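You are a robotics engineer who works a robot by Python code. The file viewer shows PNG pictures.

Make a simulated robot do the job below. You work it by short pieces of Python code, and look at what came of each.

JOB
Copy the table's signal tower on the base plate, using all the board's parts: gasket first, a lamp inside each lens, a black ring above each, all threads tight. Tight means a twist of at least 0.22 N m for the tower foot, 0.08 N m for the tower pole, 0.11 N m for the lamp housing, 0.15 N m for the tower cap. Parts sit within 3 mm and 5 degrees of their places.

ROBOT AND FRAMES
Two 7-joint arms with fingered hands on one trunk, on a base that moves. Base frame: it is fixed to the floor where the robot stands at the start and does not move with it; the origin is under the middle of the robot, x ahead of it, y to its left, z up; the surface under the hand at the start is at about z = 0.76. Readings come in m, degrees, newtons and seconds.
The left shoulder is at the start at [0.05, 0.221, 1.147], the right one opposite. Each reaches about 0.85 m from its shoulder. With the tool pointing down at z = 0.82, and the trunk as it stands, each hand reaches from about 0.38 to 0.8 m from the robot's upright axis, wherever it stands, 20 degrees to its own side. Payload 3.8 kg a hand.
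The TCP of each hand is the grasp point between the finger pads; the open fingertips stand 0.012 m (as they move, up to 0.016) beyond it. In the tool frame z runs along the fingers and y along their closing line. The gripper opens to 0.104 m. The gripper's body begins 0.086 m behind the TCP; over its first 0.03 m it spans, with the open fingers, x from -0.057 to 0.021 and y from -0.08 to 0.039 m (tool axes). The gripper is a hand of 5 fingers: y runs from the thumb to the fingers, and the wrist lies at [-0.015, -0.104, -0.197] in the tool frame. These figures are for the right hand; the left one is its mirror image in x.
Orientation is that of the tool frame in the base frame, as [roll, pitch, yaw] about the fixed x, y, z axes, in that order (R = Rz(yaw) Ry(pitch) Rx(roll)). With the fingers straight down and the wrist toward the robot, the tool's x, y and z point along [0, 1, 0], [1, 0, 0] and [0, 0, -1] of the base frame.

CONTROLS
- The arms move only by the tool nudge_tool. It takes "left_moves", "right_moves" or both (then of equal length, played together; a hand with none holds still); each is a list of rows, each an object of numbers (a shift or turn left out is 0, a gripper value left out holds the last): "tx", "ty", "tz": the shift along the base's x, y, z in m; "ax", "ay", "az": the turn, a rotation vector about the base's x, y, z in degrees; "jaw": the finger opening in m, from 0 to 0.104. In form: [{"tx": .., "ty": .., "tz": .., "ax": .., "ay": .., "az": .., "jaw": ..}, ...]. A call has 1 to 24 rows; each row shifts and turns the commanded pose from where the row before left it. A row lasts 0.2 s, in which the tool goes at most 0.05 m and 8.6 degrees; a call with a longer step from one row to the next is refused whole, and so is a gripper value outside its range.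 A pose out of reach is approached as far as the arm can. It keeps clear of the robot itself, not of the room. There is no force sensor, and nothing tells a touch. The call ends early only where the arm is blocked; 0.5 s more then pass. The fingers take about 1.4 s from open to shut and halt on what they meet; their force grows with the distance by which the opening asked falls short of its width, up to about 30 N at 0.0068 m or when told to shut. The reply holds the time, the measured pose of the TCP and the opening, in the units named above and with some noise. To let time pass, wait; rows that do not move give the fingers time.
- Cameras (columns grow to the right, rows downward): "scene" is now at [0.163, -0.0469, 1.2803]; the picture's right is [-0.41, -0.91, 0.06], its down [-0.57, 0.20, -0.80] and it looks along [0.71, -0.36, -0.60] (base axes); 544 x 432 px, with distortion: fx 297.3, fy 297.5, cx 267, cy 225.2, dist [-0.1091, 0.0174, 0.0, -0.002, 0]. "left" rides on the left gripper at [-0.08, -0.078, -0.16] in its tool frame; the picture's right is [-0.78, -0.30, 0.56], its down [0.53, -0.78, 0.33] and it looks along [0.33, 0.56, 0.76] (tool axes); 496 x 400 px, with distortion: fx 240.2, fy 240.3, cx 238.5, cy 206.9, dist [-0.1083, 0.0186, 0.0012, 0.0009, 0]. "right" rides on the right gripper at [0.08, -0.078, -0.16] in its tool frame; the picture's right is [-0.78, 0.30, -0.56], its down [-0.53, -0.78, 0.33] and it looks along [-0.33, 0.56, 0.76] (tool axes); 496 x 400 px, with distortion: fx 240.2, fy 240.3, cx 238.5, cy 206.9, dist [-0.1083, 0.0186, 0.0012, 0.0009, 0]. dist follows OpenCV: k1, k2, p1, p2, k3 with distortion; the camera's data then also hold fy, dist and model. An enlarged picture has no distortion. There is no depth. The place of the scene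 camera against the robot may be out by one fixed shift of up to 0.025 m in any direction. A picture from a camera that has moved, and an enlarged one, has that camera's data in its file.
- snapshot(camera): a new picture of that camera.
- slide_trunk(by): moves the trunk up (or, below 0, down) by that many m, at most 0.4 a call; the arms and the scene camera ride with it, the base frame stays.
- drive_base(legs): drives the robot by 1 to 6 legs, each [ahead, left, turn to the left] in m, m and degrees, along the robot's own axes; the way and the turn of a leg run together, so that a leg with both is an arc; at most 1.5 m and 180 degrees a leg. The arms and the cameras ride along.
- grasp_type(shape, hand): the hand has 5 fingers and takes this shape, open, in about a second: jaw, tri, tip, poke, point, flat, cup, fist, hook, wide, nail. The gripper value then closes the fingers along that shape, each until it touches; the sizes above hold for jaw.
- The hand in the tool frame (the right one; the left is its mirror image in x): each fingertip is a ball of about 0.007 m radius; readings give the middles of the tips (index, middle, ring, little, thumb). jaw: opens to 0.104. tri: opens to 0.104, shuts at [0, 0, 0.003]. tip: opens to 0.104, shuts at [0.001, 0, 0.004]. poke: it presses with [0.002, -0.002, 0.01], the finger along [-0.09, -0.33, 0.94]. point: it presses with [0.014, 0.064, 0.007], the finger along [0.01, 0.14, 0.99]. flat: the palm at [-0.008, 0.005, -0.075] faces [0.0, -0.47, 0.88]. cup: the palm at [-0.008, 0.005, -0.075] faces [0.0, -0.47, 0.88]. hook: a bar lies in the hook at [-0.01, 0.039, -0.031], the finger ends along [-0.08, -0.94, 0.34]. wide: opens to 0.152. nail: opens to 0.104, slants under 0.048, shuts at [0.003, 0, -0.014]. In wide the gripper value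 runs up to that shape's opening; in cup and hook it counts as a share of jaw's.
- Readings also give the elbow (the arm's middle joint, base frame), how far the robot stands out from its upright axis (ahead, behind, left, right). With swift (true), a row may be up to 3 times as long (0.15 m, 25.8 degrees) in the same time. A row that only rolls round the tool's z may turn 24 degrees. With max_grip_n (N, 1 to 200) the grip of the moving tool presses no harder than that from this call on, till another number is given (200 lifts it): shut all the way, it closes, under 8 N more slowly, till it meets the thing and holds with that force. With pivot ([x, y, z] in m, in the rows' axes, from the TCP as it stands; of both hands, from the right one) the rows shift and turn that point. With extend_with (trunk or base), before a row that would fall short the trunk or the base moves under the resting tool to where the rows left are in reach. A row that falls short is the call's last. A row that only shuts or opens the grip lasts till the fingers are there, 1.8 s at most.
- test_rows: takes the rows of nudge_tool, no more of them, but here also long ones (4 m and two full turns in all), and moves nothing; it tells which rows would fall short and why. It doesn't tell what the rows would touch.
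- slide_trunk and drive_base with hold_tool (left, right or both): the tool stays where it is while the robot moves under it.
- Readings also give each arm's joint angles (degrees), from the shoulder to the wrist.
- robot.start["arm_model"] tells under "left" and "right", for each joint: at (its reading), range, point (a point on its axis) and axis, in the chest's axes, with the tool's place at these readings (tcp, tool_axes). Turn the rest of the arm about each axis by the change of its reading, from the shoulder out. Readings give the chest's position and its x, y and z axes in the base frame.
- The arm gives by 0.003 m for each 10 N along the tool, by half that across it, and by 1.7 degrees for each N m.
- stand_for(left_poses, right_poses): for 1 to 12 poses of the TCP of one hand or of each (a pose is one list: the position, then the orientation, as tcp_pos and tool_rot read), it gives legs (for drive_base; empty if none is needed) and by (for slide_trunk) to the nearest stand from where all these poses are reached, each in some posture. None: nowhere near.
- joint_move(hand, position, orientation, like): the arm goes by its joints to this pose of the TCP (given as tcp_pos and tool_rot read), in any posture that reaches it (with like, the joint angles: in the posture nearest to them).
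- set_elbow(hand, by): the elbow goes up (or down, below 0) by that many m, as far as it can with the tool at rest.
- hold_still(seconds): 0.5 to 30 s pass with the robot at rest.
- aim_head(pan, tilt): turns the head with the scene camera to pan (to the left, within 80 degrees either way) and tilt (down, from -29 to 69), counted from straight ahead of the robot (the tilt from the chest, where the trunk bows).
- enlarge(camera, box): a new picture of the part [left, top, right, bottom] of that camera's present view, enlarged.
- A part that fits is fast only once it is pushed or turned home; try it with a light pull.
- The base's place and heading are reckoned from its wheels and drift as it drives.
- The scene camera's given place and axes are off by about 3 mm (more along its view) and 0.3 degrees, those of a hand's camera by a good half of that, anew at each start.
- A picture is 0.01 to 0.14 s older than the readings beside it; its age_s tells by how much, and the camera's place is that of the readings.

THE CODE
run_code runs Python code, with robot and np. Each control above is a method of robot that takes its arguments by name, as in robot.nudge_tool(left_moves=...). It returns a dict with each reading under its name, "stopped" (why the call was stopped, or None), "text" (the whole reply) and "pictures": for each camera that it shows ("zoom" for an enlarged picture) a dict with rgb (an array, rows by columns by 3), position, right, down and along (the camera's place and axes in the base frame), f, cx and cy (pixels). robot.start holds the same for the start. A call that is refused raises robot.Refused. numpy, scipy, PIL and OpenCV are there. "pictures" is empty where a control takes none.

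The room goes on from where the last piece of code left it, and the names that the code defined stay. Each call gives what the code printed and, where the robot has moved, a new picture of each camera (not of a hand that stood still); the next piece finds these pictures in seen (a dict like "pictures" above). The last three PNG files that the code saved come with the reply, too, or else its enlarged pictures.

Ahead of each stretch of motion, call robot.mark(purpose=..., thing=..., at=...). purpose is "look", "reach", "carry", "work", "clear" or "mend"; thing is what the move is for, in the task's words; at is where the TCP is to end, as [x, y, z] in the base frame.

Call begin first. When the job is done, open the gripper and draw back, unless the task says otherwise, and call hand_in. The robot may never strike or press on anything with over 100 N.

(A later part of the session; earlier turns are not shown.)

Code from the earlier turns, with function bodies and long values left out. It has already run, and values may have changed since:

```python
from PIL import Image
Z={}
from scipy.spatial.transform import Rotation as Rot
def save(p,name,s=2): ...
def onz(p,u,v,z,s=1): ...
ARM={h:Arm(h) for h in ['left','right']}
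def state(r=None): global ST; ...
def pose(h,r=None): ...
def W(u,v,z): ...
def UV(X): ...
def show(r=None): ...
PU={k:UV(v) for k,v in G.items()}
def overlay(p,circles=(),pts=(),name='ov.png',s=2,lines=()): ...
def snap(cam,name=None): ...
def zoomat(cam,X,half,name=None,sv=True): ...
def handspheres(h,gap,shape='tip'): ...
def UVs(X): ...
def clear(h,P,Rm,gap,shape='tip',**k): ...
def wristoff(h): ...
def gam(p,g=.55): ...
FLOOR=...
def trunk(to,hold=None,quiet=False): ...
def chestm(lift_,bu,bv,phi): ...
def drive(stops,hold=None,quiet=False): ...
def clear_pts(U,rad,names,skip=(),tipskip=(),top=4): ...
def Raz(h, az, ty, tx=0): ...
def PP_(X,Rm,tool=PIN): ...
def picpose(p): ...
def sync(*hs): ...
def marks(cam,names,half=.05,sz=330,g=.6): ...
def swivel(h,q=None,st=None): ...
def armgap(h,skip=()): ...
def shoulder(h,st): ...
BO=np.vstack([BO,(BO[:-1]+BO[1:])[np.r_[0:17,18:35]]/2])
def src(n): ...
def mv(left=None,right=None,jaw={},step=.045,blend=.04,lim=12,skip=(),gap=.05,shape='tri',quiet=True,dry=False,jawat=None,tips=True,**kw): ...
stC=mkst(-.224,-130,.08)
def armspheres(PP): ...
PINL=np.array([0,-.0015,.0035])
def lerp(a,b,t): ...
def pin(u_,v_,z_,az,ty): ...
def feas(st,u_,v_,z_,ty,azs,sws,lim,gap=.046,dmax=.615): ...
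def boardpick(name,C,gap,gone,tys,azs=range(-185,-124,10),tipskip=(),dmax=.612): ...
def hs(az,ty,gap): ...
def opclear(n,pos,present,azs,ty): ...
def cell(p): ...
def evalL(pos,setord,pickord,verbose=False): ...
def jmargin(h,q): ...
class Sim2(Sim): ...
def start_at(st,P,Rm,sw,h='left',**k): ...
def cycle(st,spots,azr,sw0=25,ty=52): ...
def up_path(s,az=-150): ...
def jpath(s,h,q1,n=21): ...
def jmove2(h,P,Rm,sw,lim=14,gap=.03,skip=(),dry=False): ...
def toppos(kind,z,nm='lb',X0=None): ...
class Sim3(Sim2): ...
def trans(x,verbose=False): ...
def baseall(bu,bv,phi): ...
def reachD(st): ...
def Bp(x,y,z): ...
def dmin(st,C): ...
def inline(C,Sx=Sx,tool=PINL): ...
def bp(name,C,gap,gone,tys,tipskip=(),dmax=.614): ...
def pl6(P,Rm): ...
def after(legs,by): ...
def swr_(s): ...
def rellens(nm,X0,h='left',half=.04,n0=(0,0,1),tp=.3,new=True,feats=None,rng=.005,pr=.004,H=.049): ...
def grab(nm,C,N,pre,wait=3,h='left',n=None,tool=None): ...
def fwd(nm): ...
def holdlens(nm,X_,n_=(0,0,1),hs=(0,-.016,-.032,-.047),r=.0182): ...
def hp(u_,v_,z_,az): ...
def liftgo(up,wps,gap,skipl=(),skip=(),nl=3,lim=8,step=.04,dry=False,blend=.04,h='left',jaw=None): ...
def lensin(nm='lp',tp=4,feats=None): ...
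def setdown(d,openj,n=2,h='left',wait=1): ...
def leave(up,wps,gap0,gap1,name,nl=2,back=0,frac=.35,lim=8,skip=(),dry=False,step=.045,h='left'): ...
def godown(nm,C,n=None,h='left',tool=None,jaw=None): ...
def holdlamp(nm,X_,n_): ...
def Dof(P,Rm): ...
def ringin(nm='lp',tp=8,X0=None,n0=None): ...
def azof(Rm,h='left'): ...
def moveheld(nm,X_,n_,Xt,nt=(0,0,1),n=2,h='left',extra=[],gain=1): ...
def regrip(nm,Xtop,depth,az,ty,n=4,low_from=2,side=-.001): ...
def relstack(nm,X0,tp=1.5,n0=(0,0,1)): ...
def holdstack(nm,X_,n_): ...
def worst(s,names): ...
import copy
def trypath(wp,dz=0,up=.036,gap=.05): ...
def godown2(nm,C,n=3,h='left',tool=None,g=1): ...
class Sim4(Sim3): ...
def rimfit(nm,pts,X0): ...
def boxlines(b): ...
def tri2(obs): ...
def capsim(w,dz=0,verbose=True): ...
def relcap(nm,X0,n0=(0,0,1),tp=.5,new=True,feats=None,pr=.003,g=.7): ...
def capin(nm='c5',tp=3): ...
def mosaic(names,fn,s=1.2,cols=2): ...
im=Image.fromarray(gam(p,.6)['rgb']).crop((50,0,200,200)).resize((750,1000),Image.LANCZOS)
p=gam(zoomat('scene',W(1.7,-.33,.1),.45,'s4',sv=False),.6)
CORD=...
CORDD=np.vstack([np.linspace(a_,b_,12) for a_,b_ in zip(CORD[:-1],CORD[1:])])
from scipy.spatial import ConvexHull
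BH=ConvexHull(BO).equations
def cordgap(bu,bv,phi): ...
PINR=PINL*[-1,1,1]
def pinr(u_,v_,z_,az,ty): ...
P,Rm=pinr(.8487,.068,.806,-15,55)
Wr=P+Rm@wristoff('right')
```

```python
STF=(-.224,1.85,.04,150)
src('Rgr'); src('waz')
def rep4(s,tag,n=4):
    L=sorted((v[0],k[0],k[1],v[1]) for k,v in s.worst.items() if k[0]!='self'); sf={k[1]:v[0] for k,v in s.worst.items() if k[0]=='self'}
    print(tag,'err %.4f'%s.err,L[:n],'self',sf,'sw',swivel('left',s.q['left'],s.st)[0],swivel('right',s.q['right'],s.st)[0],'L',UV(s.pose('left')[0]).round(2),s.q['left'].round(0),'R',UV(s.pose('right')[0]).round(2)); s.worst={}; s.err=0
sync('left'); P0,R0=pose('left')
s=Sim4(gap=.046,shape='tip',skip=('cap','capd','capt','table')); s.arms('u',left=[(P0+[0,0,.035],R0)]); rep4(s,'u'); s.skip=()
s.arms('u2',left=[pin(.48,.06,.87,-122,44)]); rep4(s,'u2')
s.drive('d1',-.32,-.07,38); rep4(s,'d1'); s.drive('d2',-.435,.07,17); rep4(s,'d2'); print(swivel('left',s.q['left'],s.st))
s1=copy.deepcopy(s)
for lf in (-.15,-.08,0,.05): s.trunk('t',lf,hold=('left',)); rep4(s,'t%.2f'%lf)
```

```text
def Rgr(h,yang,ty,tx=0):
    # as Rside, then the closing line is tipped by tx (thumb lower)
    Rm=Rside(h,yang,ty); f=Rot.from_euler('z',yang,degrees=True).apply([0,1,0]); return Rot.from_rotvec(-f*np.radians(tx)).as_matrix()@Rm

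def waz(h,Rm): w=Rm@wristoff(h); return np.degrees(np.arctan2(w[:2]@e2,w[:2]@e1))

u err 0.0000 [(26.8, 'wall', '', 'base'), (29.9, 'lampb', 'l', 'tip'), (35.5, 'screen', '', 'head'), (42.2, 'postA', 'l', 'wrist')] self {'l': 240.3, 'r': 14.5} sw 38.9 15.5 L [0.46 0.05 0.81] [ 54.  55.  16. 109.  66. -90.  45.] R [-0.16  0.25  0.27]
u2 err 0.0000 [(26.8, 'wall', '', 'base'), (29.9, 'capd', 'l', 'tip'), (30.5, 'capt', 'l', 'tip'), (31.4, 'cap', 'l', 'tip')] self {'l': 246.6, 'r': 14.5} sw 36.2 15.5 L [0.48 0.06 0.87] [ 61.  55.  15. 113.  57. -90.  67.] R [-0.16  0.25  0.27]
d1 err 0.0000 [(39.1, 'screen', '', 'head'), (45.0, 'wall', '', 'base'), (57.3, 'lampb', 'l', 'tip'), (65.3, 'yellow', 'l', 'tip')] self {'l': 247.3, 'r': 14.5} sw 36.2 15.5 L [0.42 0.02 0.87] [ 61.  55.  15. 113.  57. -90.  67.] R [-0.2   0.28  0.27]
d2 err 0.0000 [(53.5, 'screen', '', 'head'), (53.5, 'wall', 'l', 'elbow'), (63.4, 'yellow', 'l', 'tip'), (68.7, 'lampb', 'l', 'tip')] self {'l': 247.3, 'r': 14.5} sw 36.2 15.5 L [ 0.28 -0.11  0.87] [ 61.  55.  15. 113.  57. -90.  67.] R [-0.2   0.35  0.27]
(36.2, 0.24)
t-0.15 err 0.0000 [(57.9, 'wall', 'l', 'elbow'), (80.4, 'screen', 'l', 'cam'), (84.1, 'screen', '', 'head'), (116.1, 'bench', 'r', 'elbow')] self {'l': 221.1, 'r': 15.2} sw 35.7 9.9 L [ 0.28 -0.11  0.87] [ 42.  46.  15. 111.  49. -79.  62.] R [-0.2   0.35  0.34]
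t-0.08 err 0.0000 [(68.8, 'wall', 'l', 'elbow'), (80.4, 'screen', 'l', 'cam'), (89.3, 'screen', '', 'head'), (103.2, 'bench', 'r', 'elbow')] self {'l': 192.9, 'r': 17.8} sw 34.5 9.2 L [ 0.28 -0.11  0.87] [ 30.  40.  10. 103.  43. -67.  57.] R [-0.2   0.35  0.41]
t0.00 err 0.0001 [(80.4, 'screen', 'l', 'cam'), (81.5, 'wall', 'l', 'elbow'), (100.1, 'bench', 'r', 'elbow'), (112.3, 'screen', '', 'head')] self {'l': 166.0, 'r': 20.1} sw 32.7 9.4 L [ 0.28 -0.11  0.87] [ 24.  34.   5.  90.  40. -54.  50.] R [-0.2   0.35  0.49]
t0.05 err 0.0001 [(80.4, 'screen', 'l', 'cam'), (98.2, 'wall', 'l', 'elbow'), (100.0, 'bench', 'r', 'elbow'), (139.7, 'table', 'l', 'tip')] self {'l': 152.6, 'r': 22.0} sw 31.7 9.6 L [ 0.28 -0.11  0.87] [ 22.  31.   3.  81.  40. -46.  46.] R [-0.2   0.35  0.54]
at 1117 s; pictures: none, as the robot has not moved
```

```python
def mirror_pose(s,src_='right'):
    P,Rm=s.pose(src_); Rb=Rot.from_euler('z',s.hd(),degrees=True).as_matrix(); O_=W(s.st[1],s.st[2],0); M=np.diag([1,-1,1.]); Mx=np.diag([-1,1,1.])
    return O_+Rb@M@Rb.T@(P-O_),Rb@M@Rb.T@Rm@Mx
s2=copy.deepcopy(s); s2.drive('d3',-.47,.15,14); rep4(s2,'d3')
Pp,Rp=mirror_pose(s2); print(UV(Pp),azof(Rp),np.degrees(np.arccos(-Rp[2,2])))
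Pa,Ra=s2.pose('left'); mid=lerp((Pa,Ra),(Pp,Rp),.5); mid=(W(-.06,-.14,.74),mid[1])
s2.arms('park',blend=.08,left=[mid,(Pp,Rp)]); rep4(s2,'park'); print(s2.q['right'].round(0))
OUT=[(-.40,.27,58),(-.345,.50,90),(-.335,1.15,90),(.03,1.51,0),(1.48,1.53,0),(1.85,1.39,-50),(1.96,1.02,-90),(1.94,.50,-92)]
for i,w in enumerate(OUT):
    ph=s2.st[3]+(w[2]-s2.st[3]+180)%360-180; s2.drive('o%d'%i,w[0],w[1],ph); rep4(s2,str(w),3)
```

```text
d3 err 0.0000 [(28.7, 'bench', 'r', 'elbow'), (80.4, 'screen', 'l', 'cam'), (110.6, 'lampa', 'l', 'tip'), (115.0, 'table', 'l', 'tip')] self {'l': 152.6, 'r': 22.5} sw 31.7 9.6 L [ 0.24 -0.07  0.87] [ 22.  31.   3.  81.  40. -46.  46.] R [-0.22  0.42  0.54]
[-0.1254  0.0272  0.5448] -155.75926188297825 19.721026116472405
park err 0.0000 [(28.7, 'bench', 'r', 'elbow'), (66.7, 'table', 'l', 'index'), (87.6, 'screen', 'l', 'cam'), (112.9, 'wall', 'l', 'elbow')] self {'l': 2.2, 'r': 22.5} sw 3.5 9.6 L [-0.13  0.03  0.54] [-24.   2.  -1.  86.  -9. -16.  44.] R [-0.22  0.42  0.54]
[-24.   6.  -5.  86. -17. -17.  57.]
(-0.4, 0.27, 58) err 0.0000 [(-11.1, 'table', 'l', 'palm'), (21.1, 'bench', 'r', 'elbow'), (77.9, 'screen', 'l', 'shoulder')] self {'l': 3.0, 'r': 22.5} sw 3.5 9.6 L [-0.07  0.42  0.54] [-24.   2.  -1.  86.  -9. -16.  44.] R [-0.41  0.64  0.54]
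(-0.345, 0.5, 90) err 0.0000 [(-12.0, 'table', 'l', 'palm'), (21.5, 'bench', 'r', 'elbow'), (48.9, 'cab', '', 'base')] self {'l': 3.0, 'r': 22.5} sw 3.5 9.6 L [-0.14  0.8   0.54] [-24.   2.  -1.  86.  -9. -16.  44.] R [-0.55  0.8   0.54]
(-0.335, 1.15, 90) err 0.0000 [(28.6, 'bench', 'r', 'elbow'), (54.2, 'table', 'l', 'little'), (66.0, 'cab', '', 'base')] self {'l': 3.0, 'r': 22.5} sw 3.5 9.6 L [-0.13  1.45  0.54] [-24.   2.  -1.  86.  -9. -16.  44.] R [-0.54  1.45  0.54]
(0.03, 1.51, 0) err 0.0000 [(32.8, 'bench', 'r', 'elbow'), (124.4, 'bench', '', 'base'), (152.8, 'vise', 'r', 'elbow')] self {'l': 3.0, 'r': 22.5} sw 3.5 9.6 L [0.33 1.31 0.54] [-24.   2.  -1.  86.  -9. -16.  44.] R [0.33 1.71 0.54]
(1.48, 1.53, 0) err 0.0000 [(277.9, 'table', 'l', 'little'), (287.7, 'handle', '', 'base'), (304.4, 'cab', '', 'base')] self {'l': 3.0, 'r': 22.5} sw 3.5 9.6 L [1.78 1.33 0.54] [-24.   2.  -1.  86.  -9. -16.  44.] R [1.78 1.73 0.54]
(1.85, 1.39, -50) err 0.0000 [(63.4, 'audio2', 'r', 'palm'), (210.8, 'audio2', '', 'base'), (281.9, 'table', 'l', 'wrist')] self {'l': 3.0, 'r': 22.5} sw 3.5 9.6 L [1.89 1.03 0.54] [-24.   2.  -1.  86.  -9. -16.  44.] R [2.2  1.29 0.54]
(1.96, 1.02, -90) err 0.0000 [(35.2, 'audio2', 'r', 'little'), (80.8, 'audio', 'r', 'palm'), (135.0, 'audio2', '', 'base')] self {'l': 3.0, 'r': 22.5} sw 3.5 9.6 L [1.76 0.72 0.54] [-24.   2.  -1.  86.  -9. -16.  44.] R [2.16 0.72 0.54]
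(1.94, 0.5, -92) err 0.0000 [(80.3, 'audio', 'r', 'shoulder'), (104.3, 'dash', 'l', 'shoulder'), (126.5, 'audio2', 'r', 'elbow')] self {'l': 3.0, 'r': 22.5} sw 3.5 9.6 L [1.73 0.2  0.54] [-24.   2.  -1.  86.  -9. -16.  44.] R [2.13 0.19 0.54]
at 1117 s; pictures: none, as the robot has not moved
```

```python
def droute(s,route,n=3,quiet=False):
    m=1e9
    for i,w in enumerate(route):
        ph=s.st[3]+(w[2]-s.st[3]+180)%360-180; s.drive('o%d'%i,w[0],w[1],ph); L=sorted((v[0],k[0],k[1],v[1]) for k,v in s.worst.items() if k[0]!='self'); m=min(m,L[0][0])
        if not quiet: print('  ',w,L[:n],'cord',cordgap(*s.st[1:]) if w[0]>1.5 and w[1]<.4 else '')
        s.worst={}
    return m
s=Sim4(gap=.046,shape='tip',skip=('cap','capd','capt','table')); s.arms('u',left=[(P0+[0,0,.035],R0)]); s.skip=(); s.arms('u2',left=[pin(.48,.06,.87,-122,44)]); s.worst={}
droute(s,[(-.32,-.07,38),(-.445,.085,14)]); s.trunk('t',.05,hold=('left',)); rep4(s,'t')
Pp,Rp=mirror_pose(s); Pa,Ra=s.pose('left'); mid=lerp((Pa,Ra),(Pp,Rp),.5); mid=(W(.0,-.16,.76),mid[1]); s.arms('park',blend=.08,left=[mid,(Pp,Rp)]); rep4(s,'park')
OUT=[(-.385,.20,-48),(-.345,.50,-90),(-.335,1.22,-90),(-.13,1.50,-45),(.3,1.52,0),(1.45,1.50,0),(1.78,1.33,-48),(1.90,.95,-90),(1.93,.40,-100)]
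droute(s,OUT); sF=copy.deepcopy(s)
```

```text
(-0.32, -0.07, 38) [(39.1, 'screen', '', 'head'), (45.0, 'wall', '', 'base'), (57.3, 'lampb', 'l', 'tip')] cord 
   (-0.445, 0.085, 14) [(47.8, 'wall', 'l', 'elbow'), (53.4, 'screen', '', 'head'), (64.4, 'yellow', 'l', 'tip')] cord 
t err 0.0002 [(54.3, 'wall', 'l', 'elbow'), (80.4, 'screen', 'l', 'cam'), (82.9, 'bench', 'r', 'elbow'), (91.5, 'screen', '', 'head')] self {'l': 152.5, 'r': 15.2} sw 31.7 9.6 L [ 0.26 -0.13  0.87] [ 22.  31.   3.  81.  40. -46.  46.] R [-0.2   0.36  0.54]
park err 0.0000 [(62.5, 'wall', 'l', 'elbow'), (70.6, 'table', 'l', 'index'), (87.4, 'screen', 'l', 'cam'), (87.6, 'bench', 'r', 'elbow')] self {'l': 2.5, 'r': 22.6} sw 3.4 9.6 L [-0.1  -0.04  0.54] [-24.   1.  -1.  86.  -9. -16.  44.] R [-0.2   0.36  0.54]
   (-0.385, 0.2, -48) [(-33.3, 'table', 'r', 'palm'), (45.1, 'bench', '', 'base'), (85.8, 'bench', 'r', 'elbow')] cord 
   (-0.345, 0.5, -90) [(-24.2, 'table', 'r', 'palm'), (-0.3, 'bench', 'l', 'elbow'), (70.0, 'cab', '', 'base')] cord 
   (-0.335, 1.22, -90) [(46.5, 'table', 'r', 'little'), (46.7, 'bench', 'l', 'elbow'), (61.9, 'cab', '', 'base')] cord 
   (-0.13, 1.5, -45) [(5.7, 'table', 'r', 'index'), (74.6, 'bench', 'l', 'elbow'), (138.3, 'table', 'l', 'index')] cord 
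   (0.3, 1.52, 0) [(120.7, 'table', 'l', 'palm'), (221.7, 'cab', '', 'base'), (222.3, 'turn', 'l', 'palm')] cord 
   (1.45, 1.5, 0) [(271.7, 'table', 'l', 'little'), (284.3, 'handle', '', 'base'), (291.3, 'panel', 'l', 'elbow')] cord 
   (1.78, 1.33, -48) [(131.7, 'audio2', 'r', 'palm'), (195.9, 'cab', '', 'base'), (199.9, 'table', 'l', 'wrist')] cord 
   (1.9, 0.95, -90) [(105.7, 'audio2', 'r', 'palm'), (106.5, 'table', 'l', 'little'), (108.0, 'cab', '', 'base')] cord 
   (1.93, 0.4, -100) [(75.3, 'dash', 'l', 'shoulder'), (88.9, 'table', 'l', 'palm'), (94.6, 'audio', 'r', 'elbow')] cord
at 1117 s; pictures: none, as the robot has not moved
```

```python
def bodypin(s,h,x,y,z,rel,ty):
    # rel: wrist azimuth relative to the heading (clockwise, 180 = straight behind)
    return PP_(s.B(x,y,z),Raz(h,s.st[3]+rel,ty),PINL if h=='left' else PINR)
s=Sim4(gap=.046,shape='tip',skip=('cap','capd','capt','table')); s.arms('u',left=[(P0+[0,0,.035],R0)]); s.skip=(); s.arms('u2',left=[pin(.48,.06,.87,-122,44)]); s.worst={}
droute(s,[(-.32,-.07,38),(-.445,.085,14)],quiet=True); s.trunk('t',.08,hold=('left',)); rep4(s,'t'); sA=copy.deepcopy(s)
for (x,y,z,rel,ty) in [(.38,-.08,.88,135,55),(.40,-.10,.87,145,55),(.38,-.06,.86,125,55)]:
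    s=copy.deepcopy(sA)
    Pp,Rp=mirror_pose(s); Pa,Ra=s.pose('left'); mid=lerp((Pa,Ra),(Pp,Rp),.5); mid=(W(.0,-.16,.76),mid[1])
    TRp=bodypin(s,'right',x,y,z,rel,ty); Pr,Rr=s.pose('right'); mr=lerp((Pr,Rr),TRp,.55); mr=(s.B(.33,-.15,.78),mr[1])
    s.arms('park',blend=.08,left=[mid,(Pp,Rp)],right=[mr,TRp]); rep4(s,'park'); print(s.q['right'].round(0),jmargin('right',s.q['right']).round(0))
    OUT=[(-.41,.11,-40),(-.34,.22,-90),(-.335,1.25,-90),(-.16,1.54,-45),(.3,1.54,0),(1.45,1.50,0),(1.78,1.33,-48),(1.90,.95,-90),(1.93,.40,-100)]
    droute(s,OUT,2)
```

```text
t err 0.0002 [(54.2, 'wall', 'l', 'elbow'), (80.4, 'screen', 'l', 'cam'), (83.0, 'bench', 'r', 'elbow'), (91.4, 'screen', '', 'head')] self {'l': 145.1, 'r': 15.2} sw 31.1 9.7 L [ 0.26 -0.13  0.87] [ 22.  30.   1.  75.  41. -41.  42.] R [-0.2   0.36  0.57]
park err 0.0000 [(56.9, 'bench', 'r', 'elbow'), (66.5, 'wall', 'l', 'elbow'), (70.6, 'table', 'l', 'index'), (87.1, 'screen', 'l', 'cam')] self {'l': 2.1, 'r': 32.0} sw 3.2 39.6 L [-0.1  -0.04  0.57] [-24.   1.  -1.  85.  -8. -16.  43.] R [-0.1   0.26  0.88]
[-21.  36. -15. 128.  28. -29.  63.] [ 45.  59. 132.  16. 136.  86. 109.]
   (-0.41, 0.11, -40) [(86.9, 'model', 'r', 'palm'), (91.7, 'bench', '', 'base')] cord 
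   (-0.34, 0.22, -90) [(-44.9, 'model', 'r', 'elbow'), (1.5, 'turn', 'r', 'elbow')] cord 
   (-0.335, 1.25, -90) [(-76.4, 'model', 'r', 'elbow'), (-29.1, 'turn', 'r', 'elbow')] cord 
   (-0.16, 1.54, -45) [(84.0, 'bench', 'l', 'elbow'), (94.6, 'turn', 'r', 'middle')] cord 
   (0.3, 1.54, 0) [(153.4, 'table', 'l', 'palm'), (231.6, 'turn', 'l', 'palm')] cord 
   (1.45, 1.5, 0) [(275.8, 'table', 'l', 'little'), (286.9, 'side', 'r', 'elbow')] cord 
   (1.78, 1.33, -48) [(155.2, 'audio2', 'r', 'palm'), (195.9, 'cab', '', 'base')] cord 
   (1.9, 0.95, -90) [(5.0, 'audio2', 'r', 'elbow'), (106.5, 'table', 'l', 'little')] cord 
   (1.93, 0.4, -100) [(-38.4, 'audio', 'r', 'elbow'), (76.6, 'dash', 'l', 'shoulder')] cord 
park err 0.0002 [(55.7, 'bench', 'r', 'elbow'), (66.5, 'wall', 'l', 'elbow'), (70.6, 'table', 'l', 'index'), (86.2, 'model', 'r', 'index')] self {'l': 2.1, 'r': 29.3} sw 3.2 26.2 L [-0.1  -0.04  0.57] [-24.   1.  -1.  85.  -8. -16.  43.] R [-0.08  0.28  0.87]
[-24.  25. -11. 127.  18. -31.  65.] [ 42.  48. 136.  17. 146.  84. 107.]
   (-0.41, 0.11, -40) [(69.0, 'model', 'r', 'index'), (74.3, 'bench', 'r', 'elbow')] cord 
   (-0.34, 0.22, -90) [(-17.0, 'model', 'r', 'elbow'), (22.3, 'turn', 'r', 'elbow')] cord 
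   (-0.335, 1.25, -90) [(-26.1, 'model', 'r', 'elbow'), (3.8, 'turn', 'r', 'elbow')] cord 
   (-0.16, 1.54, -45) [(79.3, 'turn', 'r', 'index'), (84.0, 'bench', 'l', 'elbow')] cord 
   (0.3, 1.54, 0) [(153.4, 'table', 'l', 'palm'), (231.6, 'turn', 'l', 'palm')] cord 
   (1.45, 1.5, 0) [(275.8, 'table', 'l', 'little'), (296.6, 'handle', '', 'base')] cord 
   (1.78, 1.33, -48) [(137.2, 'audio2', 'r', 'palm'), (195.9, 'cab', '', 'base')] cord 
   (1.9, 0.95, -90) [(53.8, 'audio2', 'r', 'elbow'), (106.5, 'table', 'l', 'little')] cord 
   (1.93, 0.4, -100) [(7.6, 'audio', 'r', 'elbow'), (76.6, 'dash', 'l', 'shoulder')] cord 
park err 0.0000 [(55.7, 'bench', 'r', 'elbow'), (66.5, 'wall', 'l', 'elbow'), (70.6, 'table', 'l', 'index'), (87.1, 'screen', 'l', 'cam')] self {'l': 2.1, 'r': 33.9} sw 3.2 53.0 L [-0.1  -0.04  0.57] [-24.   1.  -1.  85.  -8. -16.  43.] R [-0.09  0.24  0.86]
[ -9.  46. -27. 121.  42. -22.  57.] [ 57.  69. 120.  23. 122.  93. 115.]
   (-0.41, 0.11, -40) [(83.4, 'model', 'r', 'palm'), (84.4, 'table', 'r', 'little')] cord 
   (-0.34, 0.22, -90) [(-52.9, 'model', 'r', 'elbow'), (5.3, 'turn', 'r', 'elbow')] cord 
   (-0.335, 1.25, -90) [(-62.1, 'model', 'r', 'elbow'), (-16.8, 'turn', 'r', 'elbow')] cord 
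   (-0.16, 1.54, -45) [(84.0, 'bench', 'l', 'elbow'), (91.0, 'turn', 'r', 'palm')] cord 
   (0.3, 1.54, 0) [(153.4, 'table', 'l', 'palm'), (231.6, 'turn', 'l', 'palm')] cord 
   (1.45, 1.5, 0) [(252.2, 'side', 'r', 'elbow'), (275.8, 'table', 'l', 'little')] cord 
   (1.78, 1.33, -48) [(154.9, 'audio2', 'r', 'wrist'), (195.9, 'cab', '', 'base')] cord 
   (1.9, 0.95, -90) [(-28.0, 'audio2', 'r', 'elbow'), (91.6, 'audio', 'r', 'fore')] cord 
   (1.93, 0.4, -100) [(-65.8, 'audio', 'r', 'elbow'), (76.6, 'dash', 'l', 'shoulder')] cord
at 1117 s; pictures: none, as the robot has not moved
```

```python
def bodyxy(s,X):
    a_=np.radians(s.st[3]); d=UVs(np.atleast_2d(X))[:,:2]-s.st[1:3]; return np.c_[d@[np.cos(a_),np.sin(a_)],d@[np.sin(a_),-np.cos(a_)]]
def extents(s,h):
    Pc,Rc=chestm(*s.st); p,r,PP,_=ARM[h].fk(s.q[h],True); PP=Pc+PP@Rc.T; Xa,rad,names=armspheres(PP); Pn,r2,n2=handspheres(h,.046,'tri'); X=np.vstack([Xa[1:],Pc+Rc@p+Pn@(Rc@r).T]); rr=np.r_[rad[1:],r2]; B=bodyxy(s,X)
    return dict(rad=round((np.linalg.norm(B,axis=1)+rr).max(),3),side=round((abs(B[:,1])+rr).max(),3),top=round((X[:,2]+rr).max(),3),elbow=bodyxy(s,PP[3])[0].round(2))
for lf in (.08,.14):
  sA=Sim4(gap=.046,shape='tip'); sA.q['left']=np.array([22,30,1,75,41,-41,42.]); sA.q['right']=np.array([-24,6,-5,86,-17,-17,57.]); sA.st=[lf,-.445,.085,14]
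  for (x,y,z,rel,ty) in [(.40,-.15,.85,165,55),(.42,-.13,.85,160,55),(.42,-.17,.85,175,55),(.38,-.17,.83,175,55),(.38,-.13,.83,160,55),(.36,-.2,.83,185,55)]:
    s=copy.deepcopy(sA); TRp=bodypin(s,'right',x,y,z,rel,ty); Pr,Rr=s.pose('right'); s.arms('park',blend=.08,right=[TRp]); print(lf,(x,y,z,rel),extents(s,'right'),s.q['right'].round(0),swivel('right',s.q['right'],s.st)[0],s.worst[('self','r')][0],'err %.4f'%s.err)
```

```text
0.08 (0.4, -0.15, 0.85, 165) {'rad': np.float64(0.471), 'side': np.float64(0.297), 'top': np.float64(1.229), 'elbow': array([-0.12, -0.23])} [-33.   2.  -4. 127.  -2. -28.  68.] -0.8 5.0 err 0.0000
0.08 (0.42, -0.13, 0.85, 160) {'rad': np.float64(0.484), 'side': np.float64(0.318), 'top': np.float64(1.226), 'elbow': array([-0.09, -0.25])} [-27.   7.  -6. 124.   2. -30.  67.] 4.4 26.5 err 0.0000
0.08 (0.42, -0.17, 0.85, 175) {'rad': np.float64(0.493), 'side': np.float64(0.295), 'top': np.float64(1.227), 'elbow': array([-0.11, -0.23])} [-29.   2.  -7. 125. -24. -32.  92.] -2.9 2.5 err 0.0000
0.08 (0.38, -0.17, 0.83, 175) {'rad': np.float64(0.457), 'side': np.float64(0.295), 'top': np.float64(1.232), 'elbow': array([-0.14, -0.23])} [-37.   2.  -7. 126. -30. -25.  98.] -5.8 2.4 err 0.0001
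0.08 (0.38, -0.13, 0.83, 160) {'rad': np.float64(0.447), 'side': np.float64(0.319), 'top': np.float64(1.23), 'elbow': array([-0.13, -0.25])} [-35.   7.  -6. 125.   1. -23.  68.] 2.8 26.7 err 0.0000
0.08 (0.36, -0.2, 0.83, 185) {'rad': np.float64(0.45), 'side': np.float64(0.293), 'top': np.float64(1.234), 'elbow': array([-0.16, -0.23])} [-42.   2.  -7. 128. -49. -29. 120.] -9.6 2.0 err 0.0001
0.14 (0.4, -0.15, 0.85, 165) {'rad': np.float64(0.471), 'side': np.float64(0.296), 'top': np.float64(1.289), 'elbow': array([-0.11, -0.23])} [-31.   2.  -4. 114.  -2. -19.  69.] -0.6 3.7 err 0.0000
0.14 (0.42, -0.13, 0.85, 160) {'rad': np.float64(0.484), 'side': np.float64(0.318), 'top': np.float64(1.287), 'elbow': array([-0.09, -0.25])} [-25.   7.  -7. 111.   2. -21.  68.] 5.1 25.6 err 0.0000
0.14 (0.42, -0.17, 0.85, 175) {'rad': np.float64(0.493), 'side': np.float64(0.295), 'top': np.float64(1.288), 'elbow': array([-0.1 , -0.23])} [-28.   2.  -6. 112. -31. -23. 101.] -2.4 2.0 err 0.0000
0.14 (0.38, -0.17, 0.83, 175) {'rad': np.float64(0.457), 'side': np.float64(0.295), 'top': np.float64(1.291), 'elbow': array([-0.13, -0.23])} [-34.   2.  -6. 112. -42. -18. 112.] -4.8 2.0 err 0.0001
0.14 (0.38, -0.13, 0.83, 160) {'rad': np.float64(0.447), 'side': np.float64(0.317), 'top': np.float64(1.29), 'elbow': array([-0.12, -0.25])} [-32.   7.  -7. 111.   1. -14.  68.] 3.5 24.8 err 0.0000
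0.14 (0.36, -0.2, 0.83, 185) {'rad': np.float64(0.45), 'side': np.float64(0.296), 'top': np.float64(1.293), 'elbow': array([-0.15, -0.23])} [-38.   3.  -7. 114. -61. -25. 135.] -7.3 2.1 err 0.0001
at 1117 s; pictures: none, as the robot has not moved
```

```python
s=Sim4(gap=.046,shape='tip',skip=('cap','capd','capt','table')); s.arms('u',left=[(P0+[0,0,.035],R0)]); s.skip=(); s.arms('u2',left=[pin(.48,.06,.87,-122,44)]); s.worst={}
droute(s,[(-.32,-.07,38),(-.445,.085,14)],quiet=True); s.trunk('t',.08,hold=('left',)); rep4(s,'t')
Pp,Rp=mirror_pose(s); Pa,Ra=s.pose('left'); mid=lerp((Pa,Ra),(Pp,Rp),.5); mid=(W(.0,-.16,.76),mid[1])
TRp=bodypin(s,'right',.40,-.14,.85,162,55); Pr,Rr=s.pose('right'); mr=lerp((Pr,Rr),TRp,.6); mr=(s.B(.335,-.17,.80),mr[1])
s.arms('park',blend=.08,left=[mid,(Pp,Rp)],right=[mr,TRp]); rep4(s,'park'); print(s.q['right'].round(0),extents(s,'right'),extents(s,'left'))
OUT=[(-.41,.11,-40),(-.34,.22,-90),(-.335,1.25,-90),(-.16,1.54,-45),(.3,1.54,0),(1.45,1.50,0),(1.78,1.33,-48),(1.90,.95,-90),(1.93,.40,-100)]
droute(s,OUT,3); sF=copy.deepcopy(s)
for R_ in ([(1.95,.22,-150),(1.88,.07,155)],[(1.96,.20,-140),(1.93,.09,175),(1.85,.04,150)]):
    s=copy.deepcopy(sF); droute(s,R_,3); rep4(s,'at')
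```

```text
t err 0.0002 [(54.2, 'wall', 'l', 'elbow'), (80.4, 'screen', 'l', 'cam'), (83.0, 'bench', 'r', 'elbow'), (91.4, 'screen', '', 'head')] self {'l': 145.1, 'r': 15.2} sw 31.1 9.7 L [ 0.26 -0.13  0.87] [ 22.  30.   1.  75.  41. -41.  42.] R [-0.2   0.36  0.57]
park err 0.0002 [(66.5, 'wall', 'l', 'elbow'), (70.6, 'table', 'l', 'index'), (81.3, 'bench', 'r', 'elbow'), (87.1, 'screen', 'l', 'cam')] self {'l': 2.1, 'r': 19.9} sw 3.2 2.6 L [-0.1  -0.04  0.57] [-24.   1.  -1.  85.  -8. -16.  43.] R [-0.09  0.32  0.85]
[-32.   5.  -5. 127.   1. -28.  68.] {'rad': np.float64(0.468), 'side': np.float64(0.312), 'top': np.float64(1.229), 'elbow': array([-0.12, -0.25])} {'rad': np.float64(0.421), 'side': np.float64(0.294), 'top': np.float64(1.225), 'elbow': array([-0.08,  0.23])}
   (-0.41, 0.11, -40) [(59.9, 'model', 'r', 'index'), (74.4, 'table', 'r', 'little'), (91.7, 'bench', '', 'base')] cord 
   (-0.34, 0.22, -90) [(63.3, 'cab', '', 'base'), (66.6, 'model', 'r', 'elbow'), (74.4, 'table', 'r', 'little')] cord 
   (-0.335, 1.25, -90) [(60.8, 'cab', '', 'base'), (64.7, 'bench', 'l', 'elbow'), (68.5, 'model', 'r', 'shoulder')] cord 
   (-0.16, 1.54, -45) [(70.9, 'turn', 'r', 'index'), (80.2, 'table', 'r', 'little'), (84.0, 'bench', 'l', 'elbow')] cord 
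   (0.3, 1.54, 0) [(153.4, 'table', 'l', 'palm'), (231.6, 'turn', 'l', 'palm'), (250.1, 'cab', '', 'base')] cord 
   (1.45, 1.5, 0) [(275.8, 'table', 'l', 'little'), (296.6, 'handle', '', 'base'), (296.9, 'cab', '', 'base')] cord 
   (1.78, 1.33, -48) [(122.2, 'audio2', 'r', 'ring'), (195.9, 'cab', '', 'base'), (199.9, 'table', 'l', 'wrist')] cord 
   (1.9, 0.95, -90) [(106.5, 'table', 'l', 'little'), (108.0, 'cab', '', 'base'), (121.9, 'audio2', 'r', 'palm')] cord 
   (1.93, 0.4, -100) [(76.6, 'dash', 'l', 'shoulder'), (88.9, 'table', 'l', 'palm'), (91.5, 'audio', 'r', 'elbow')] cord 
   (1.95, 0.22, -150) [(26.7, 'table', 'l', 'index'), (55.3, 'audio', 'r', 'elbow'), (114.6, 'audio', '', 'base')] cord 223.6
   (1.88, 0.07, 155) [(29.6, 'table', 'l', 'index'), (74.4, 'table', 'r', 'little'), (97.3, 'cab', '', 'base')] cord 140.9
at err 0.0000 [] self {} sw 3.2 2.6 L [1.69 0.38 0.57] [-24.   1.  -1.  85.  -8. -16.  43.] R [1.46 0.11 0.85]
   (1.96, 0.2, -140) [(34.5, 'table', 'l', 'ring'), (49.8, 'audio', 'r', 'elbow'), (117.7, 'cab', '', 'base')] cord 204.7
   (1.93, 0.09, 175) [(35.8, 'table', 'l', 'middle'), (83.7, 'audio', 'r', 'elbow'), (89.0, 'table', 'r', 'tip')] cord 147.3
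   (1.85, 0.04, 150) [(65.8, 'cab', '', 'base'), (74.4, 'table', 'r', 'little'), (102.7, 'table', 'l', 'index')] cord 104.1
at err 0.0000 [] self {} sw 3.2 2.6 L [1.69 0.37 0.57] [-24.   1.  -1.  85.  -8. -16.  43.] R [1.43 0.12 0.85]
at 1117 s; pictures: none, as the robot has not moved
```

```python
robot.mark(purpose='clear',thing='tower cap',at=W(.48,.06,.873).round(3).tolist())
leave(.035,[pin(.48,.06,.87,-122,44)],.046,.046,('cap','capd','capt','table'),lim=15)
robot.mark(purpose='reach',thing='red lens',at=W(.8487,.068,.806).round(3).tolist())
r=drive([(-.32,-.07,38),(-.445,.085,14)]); show(); print(armgap('left'),armgap('right'))
```

```text
rows 6 lift [(29.9, 'lampb', 'tip'), (42.2, 'postA', 'wrist')] go [(29.9, 'capd', 'tip'), (30.5, 'capt', 'tip'), (31.4, 'cap', 'tip')] err 0.0000 q [ 61.  55.  15. 113.  57. -90.  67.] jm 25.0 sw 36.2 
   [0.4807 0.0572 0.8725] q [60.1, 54.7, 14.8, 113.0, 56.7, -89.7, 67.3] gap 0.0461 (36.6, 0.241) [(69.2, 'postA', 'wr'), (92.3, 'wall', 'elbow')] 1118.9
stance [-0.222 -0.447  0.078 15.227] t 1121.5 None
left uvz [ 0.267  -0.1254  0.8737] rot [179.6, 43.8, 84.7] gap 0.0461 q [60.0, 54.7, 14.9, 113.1, 56.7, -89.6, 67.3] elbow [-0.0742 -0.3011  0.7457]
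right uvz [-0.1987  0.3554  0.2754] rot [-179.8, -20.0, 16.2] gap 0.0361 q [-23.2, 4.0, -1.8, 106.9, -19.8, -13.0, 56.9] elbow [-0.571   0.2911  0.6771]
t 1121.5 base uv [-0.4472  0.0781] hd -45.9 chest [0.1563, 0.2824, 0.8935] pitch 30.4 trunk [-0.003, 0.453] out [0.671, 0.352, 0.535, 0.312] stopped None
[(51.7, 'wall', 'elbow'), (117.4, 'screen', 'wr')] [(139.4, 'bench', 'elbow'), (280.8, 'table', 'shoulder')]
at 1122 s; pictures: scene, right, left
```

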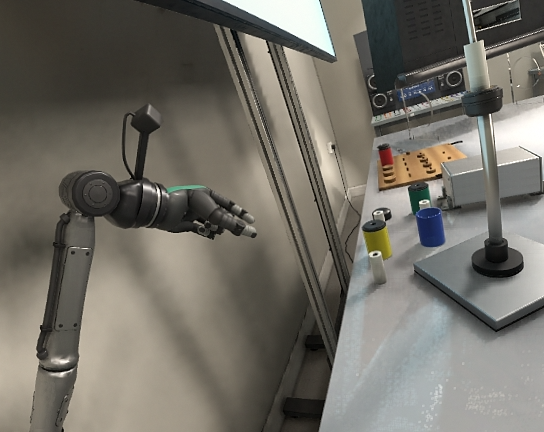

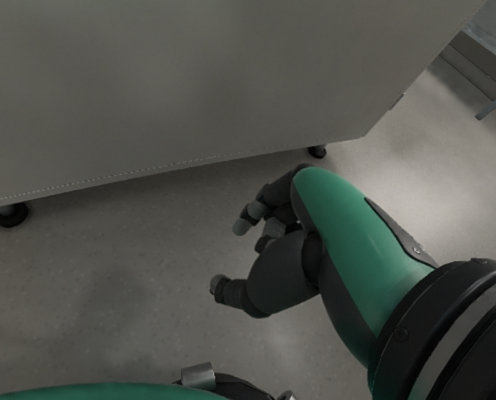

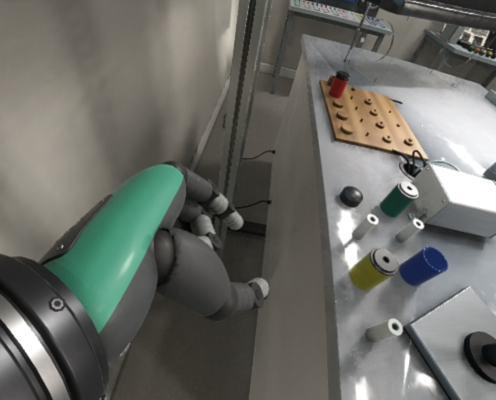

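```python
r=trunk(-.07,hold='left',quiet=True); print(r['stopped'],swivel('left'),armgap('left'),swivel('right'),armgap('right'))
if not r['stopped'] and abs(swivel('left')[0])<55 and armgap('right')[0][0]>40:
    r=trunk(.08,hold='left',quiet=True); print(r['stopped'],swivel('left'),armgap('left'),swivel('right'),armgap('right'))
show()
```

```text
None (34.9, 0.221) [(78.9, 'wall', 'elbow'), (104.6, 'screen', 'shoulder')] (0.3, 0.204) [(118.8, 'bench', 'elbow'), (258.3, 'benchtop', 'elbow')]
None (31.7, 0.164) [(106.9, 'screen', 'upper'), (112.9, 'wall', 'elbow')] (-5.1, 0.187) [(143.5, 'bench', 'elbow'), (255.0, 'benchtop', 'elbow')]
left uvz [ 0.2671 -0.1252  0.8715] rot [179.7, 43.8, 84.6] gap 0.0461 q [21.7, 30.0, 0.5, 74.7, 40.4, -41.1, 42.8] elbow [-0.2174 -0.2373  1.0035]
right uvz [-0.1994  0.3548  0.5768] rot [-179.8, -20.0, 16.1] gap 0.0361 q [-23.9, -4.6, 5.4, 85.1, 4.3, -16.3, 23.5] elbow [-0.5753  0.252   0.9599]
t 1127.5 base uv [-0.4469  0.0778] hd -46.0 chest [0.066, 0.3751, 1.2341] pitch 3.5 trunk [-0.305, 0.151] out [0.671, 0.352, 0.478, 0.312] stopped None
at 1127 s; pictures: scene, right
```

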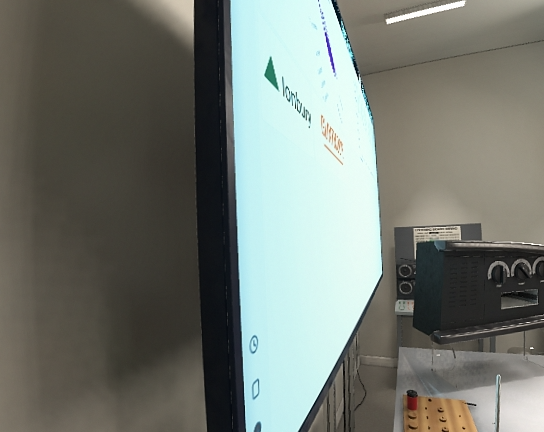

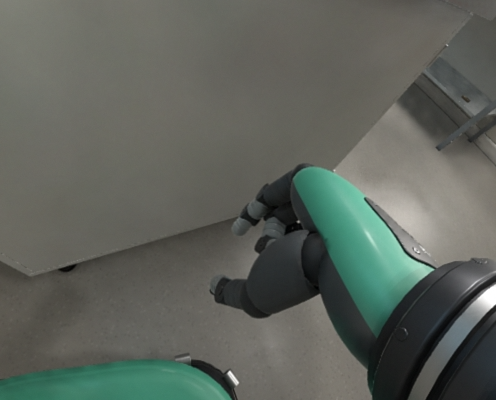

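```python
state(robot.aim_head(pan=0,tilt=36)); print(PU)
marks('scene',['tcorner','rodtip','model',W(.2496,.0483,.806),W(.8487,.068,.835),'estop'])
sync()
s=Sim4(gap=.046,shape='tip')
Pp,Rp=mirror_pose(s); Pa,Ra=s.pose('left'); mid=lerp((Pa,Ra),(Pp,Rp),.5); mid=(W(.0,-.16,.76),mid[1])
TRp=bodypin(s,'right',.40,-.14,.85,162,55); Pr,Rr=s.pose('right'); mr=lerp((Pr,Rr),TRp,.6); mr=(s.B(.335,-.17,.80),mr[1])
s.arms('park',blend=.08,left=[mid,(Pp,Rp)],right=[mr,TRp]); rep4(s,'park'); print(s.q['right'].round(0),extents(s,'right'),extents(s,'left'))
```

```text
{'stud': array([0.2437, 0.1857, 0.7843]), 'gasket': array([0.6795, 0.2281, 0.7853]), 'foot': array([0.7543, 0.2277, 0.8007]), 'poletop': array([0.9126, 0.0685, 0.9476]), 'rodtop': array([0.918 , 0.134 , 1.0114]), 'cap': array([0.6156, 0.3205, 0.781 ]), 'gasketpeg': array([0.6822, 0.2272, 0.7837]), 'ring1': array([0.6715, 0.1665, 0.7885]), 'ring2': array([0.7314, 0.1673, 0.7877]), 'ring3': array([0.7911, 0.1674, 0.788 ]), 'ring4': array([0.8515, 0.166 , 0.7885]), 'brass': array([0.8265, 0.2265, 0.783 ]), 'lamp1': array([0.6705, 0.1174, 0.8158]), 'lamp2': array([0.7303, 0.1174, 0.8158]), 'lamp3': array([0.7891, 0.118 , 0.8166]), 'lamp4': array([0.8505, 0.1175, 0.8168]), 'blue': array([0.6689, 0.0685, 0.8234]), 'green': array([0.7286, 0.0684, 0.8236]), 'yellow': array([0.7888, 0.0684, 0.8234]), 'red': array([0.8472, 0.0689, 0.8242]), 'housing': array([0.9178, 0.1342, 0.7976]), 'bcorner_far': array([0.9438, 0.2663, 0.772 ]), 'tcorner': array([0.  , 0.  , 0.76]), 'model': array([0.0589, 0.3213, 0.765 ]), 'pc1': array([0.2601, 0.0913, 0.7724]), 'pc2': array([0.3294, 0.2113, 0.7737]), 'pc3': array([0.2107, 0.2807, 0.7726]), 'pc4': array([0.1415, 0.1608, 0.7713]), 'pole': array([0.9126, 0.0685, 0.9476]), 'tcorner2': array([0.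  , 0.94, 0.76]), 'boss': array([0.2354, 0.186 , 0.808 ]), 'fcorner': array([1.495, 0.   , 0.76 ]), 'ptop': array([0.2354, 0.186 , 0.9645]), 'tc3': array([1.502, 0.94 , 0.76 ]), 'estop': array([0.654, 0.489, 0.859]), 'stick': array([1.2895, 0.888 , 0.851 ]), 'rodtip': array([0.234 , 0.186 , 1.1915])}
park err 0.0002 [(56.2, 'wall', 'l', 'elbow'), (67.5, 'table', 'l', 'index'), (90.4, 'screen', 'l', 'cam'), (111.3, 'bench', 'r', 'elbow')] self {'l': 2.3, 'r': 2.3} sw 3.2 -1.2 L [-0.1  -0.04  0.58] [-24.   1.  -1.  85.  -8. -17.  43.] R [-0.1   0.32  0.85]
[-32.   2.  -4. 127.   5. -28.  61.] {'rad': np.float64(0.468), 'side': np.float64(0.294), 'top': np.float64(1.229), 'elbow': array([-0.12, -0.23])} {'rad': np.float64(0.421), 'side': np.float64(0.294), 'top': np.float64(1.225), 'elbow': array([-0.08,  0.23])}
at 1129 s; pictures: scene, a.png
```

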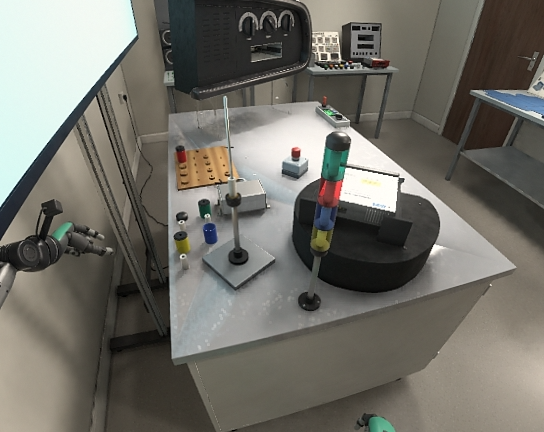

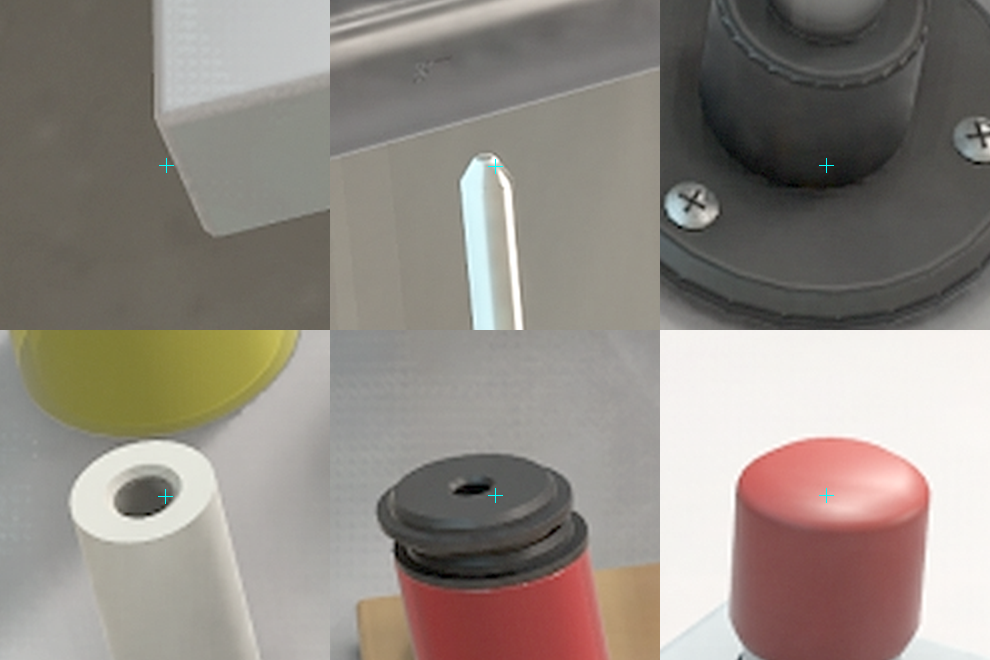

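```python
mv(left=[mid,(Pp,Rp)],right=[mr,TRp],gap=.046,shape='tip',blend=.08,lim=30,jaw={'right':.05})
s=Sim4(gap=.05,shape='tip'); print(extents(s,'right'),extents(s,'left')); m=droute(s,OUT[:3],3)
if m>45: r=drive(OUT[:2]); show()
```

```text
rows 14 clear [(56.2, 'wall', 'l', 'elbow'), (67.5, 'table', 'l', 'index'), (90.4, 'screen', 'l', 'cam')] err 0.0002 
   left [-0.1006 -0.0348  0.5751] q [-24.8, -0.3, 0.9, 85.0, -4.7, -15.9, 38.0] swivel (0.6, 0.187) [(125.8, 'screen', 'shoulder'), (193.3, 'table', 'wr')]
   right [-0.1002  0.322   0.855 ] q [-32.0, 12.6, -7.9, 127.8, -7.9, -28.9, 81.9] swivel (10.2, 0.263) [(79.0, 'bench', 'elbow'), (174.6, 'benchtop', 'elbow')]
{'rad': np.float64(0.464), 'side': np.float64(0.347), 'top': np.float64(1.23), 'elbow': array([-0.11, -0.28])} {'rad': np.float64(0.415), 'side': np.float64(0.287), 'top': np.float64(1.225), 'elbow': array([-0.09,  0.22])}
   (-0.41, 0.11, -40) [(66.4, 'model', 'r', 'index'), (75.8, 'table', 'r', 'little'), (75.9, 'bench', 'r', 'elbow')] cord 
   (-0.34, 0.22, -90) [(31.7, 'model', 'r', 'elbow'), (63.3, 'cab', '', 'base'), (63.9, 'turn', 'r', 'elbow')] cord 
   (-0.335, 1.25, -90) [(37.6, 'model', 'r', 'elbow'), (60.8, 'cab', '', 'base'), (61.1, 'turn', 'r', 'elbow')] cord
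at 1132 s; pictures: scene, right, left
```

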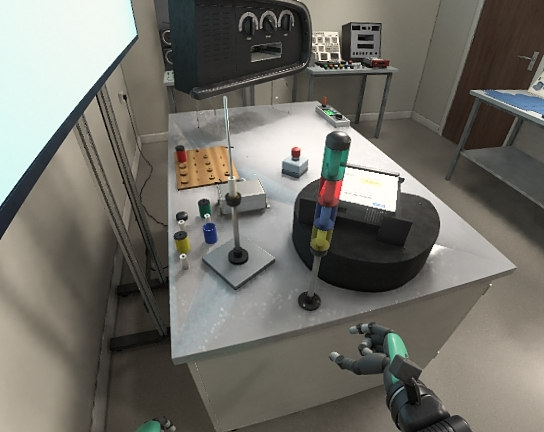

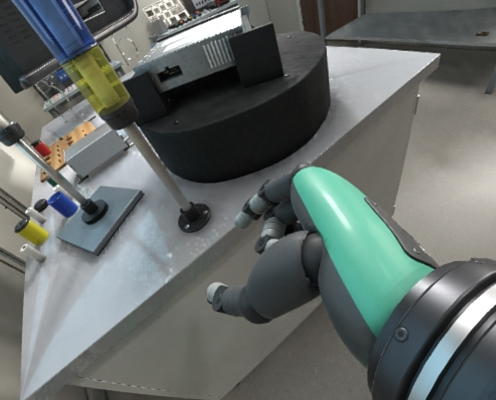

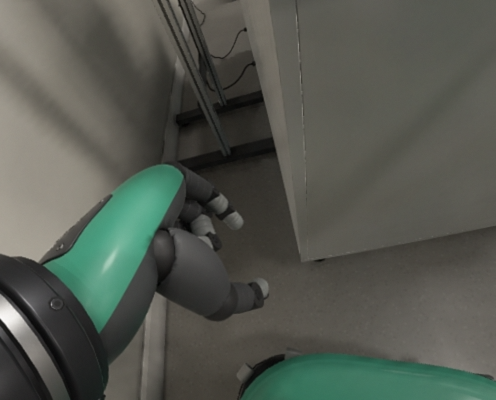

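```python
OUT=[(-.42,.11,-40),(-.358,.22,-90),(-.353,1.25,-90),(-.16,1.54,-45),(.3,1.54,0),(1.45,1.50,0),(1.78,1.33,-48),(1.89,.95,-90),(1.91,.45,-98)]
s=Sim4(gap=.05,shape='tip'); m=droute(s,OUT,3)
if m>45: r=drive(OUT[:2]); show()
```

```text
(-0.42, 0.11, -40) [(69.3, 'model', 'r', 'index'), (75.8, 'bench', 'r', 'elbow'), (75.8, 'table', 'r', 'little')] cord 
   (-0.358, 0.22, -90) [(49.6, 'model', 'r', 'elbow'), (64.0, 'bench', '', 'base'), (76.0, 'table', 'r', 'little')] cord 
   (-0.353, 1.25, -90) [(54.8, 'model', 'r', 'elbow'), (56.9, 'bench', 'l', 'elbow'), (78.8, 'cab', '', 'base')] cord 
   (-0.16, 1.54, -45) [(76.8, 'bench', 'l', 'elbow'), (79.9, 'turn', 'r', 'index'), (83.6, 'table', 'r', 'little')] cord 
   (0.3, 1.54, 0) [(157.7, 'table', 'l', 'palm'), (236.5, 'turn', 'l', 'palm'), (250.1, 'cab', '', 'base')] cord 
   (1.45, 1.5, 0) [(277.3, 'table', 'l', 'little'), (296.6, 'handle', '', 'base'), (296.9, 'cab', '', 'base')] cord 
   (1.78, 1.33, -48) [(124.4, 'audio2', 'r', 'ring'), (195.9, 'cab', '', 'base'), (199.4, 'table', 'l', 'wrist')] cord 
   (1.89, 0.95, -90) [(98.0, 'cab', '', 'base'), (98.1, 'table', 'l', 'little'), (115.9, 'audio2', 'r', 'elbow')] cord 
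   (1.91, 0.45, -98) [(60.5, 'dash', 'l', 'shoulder'), (79.8, 'audio', 'r', 'elbow'), (80.0, 'table', 'l', 'palm')] cord 
stance [  0.08   -0.36    0.228 -86.673] t 1137.4 None
left uvz [-0.5439 -0.0874  0.5732] rot [-179.2, 20.1, 174.0] gap 0.0461 q [-24.7, -0.2, 0.9, 85.0, -4.7, -15.9, 38.0] elbow [-0.5834  0.2969  0.9615]
right uvz [-0.1936 -0.1605  0.8543] rot [179.5, -54.6, 105.7] gap 0.0481 q [-32.1, 12.5, -7.9, 127.8, -7.9, -28.9, 81.9] elbow [-0.0896  0.3562  0.9811]
t 1137.4 base uv [-0.3596  0.2283] hd 56.0 chest [0.0641, 0.1889, 1.2336] pitch 3.6 trunk [-0.305, 0.151] out [0.432, 0.345, 0.339, 0.349] stopped None
at 1137 s; pictures: scene, right, left
```

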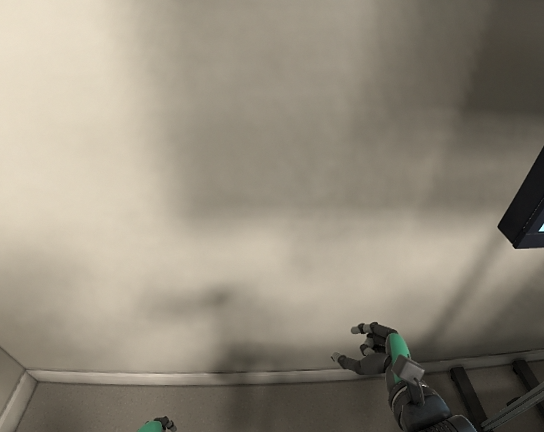

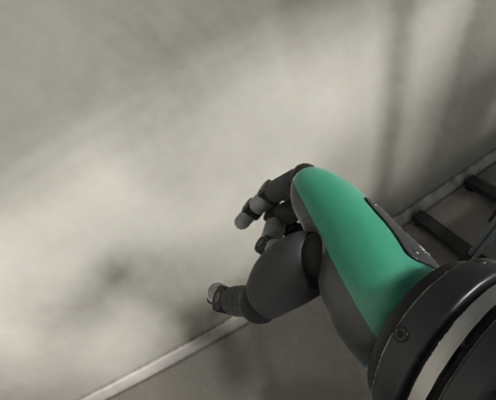

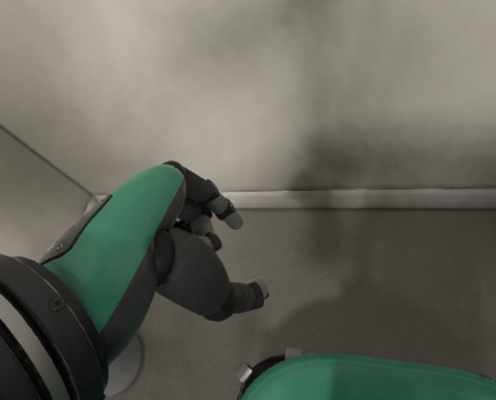

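```python
p=gam(snap('scene','s0'),.7); overlay(p,lines=[(W(-1.2,-.438,0),W(.5,-.438,0))],name='b.png')
state(robot.aim_head(pan=-78,tilt=40))
marks('scene',['tcorner','rodtip',W(.059,.3245,.80),W(.2496,.0483,.806),W(.8487,.068,.835),'estop'])
```

```text
at 1139 s; pictures: scene, s0.png, b.png, a.png
```

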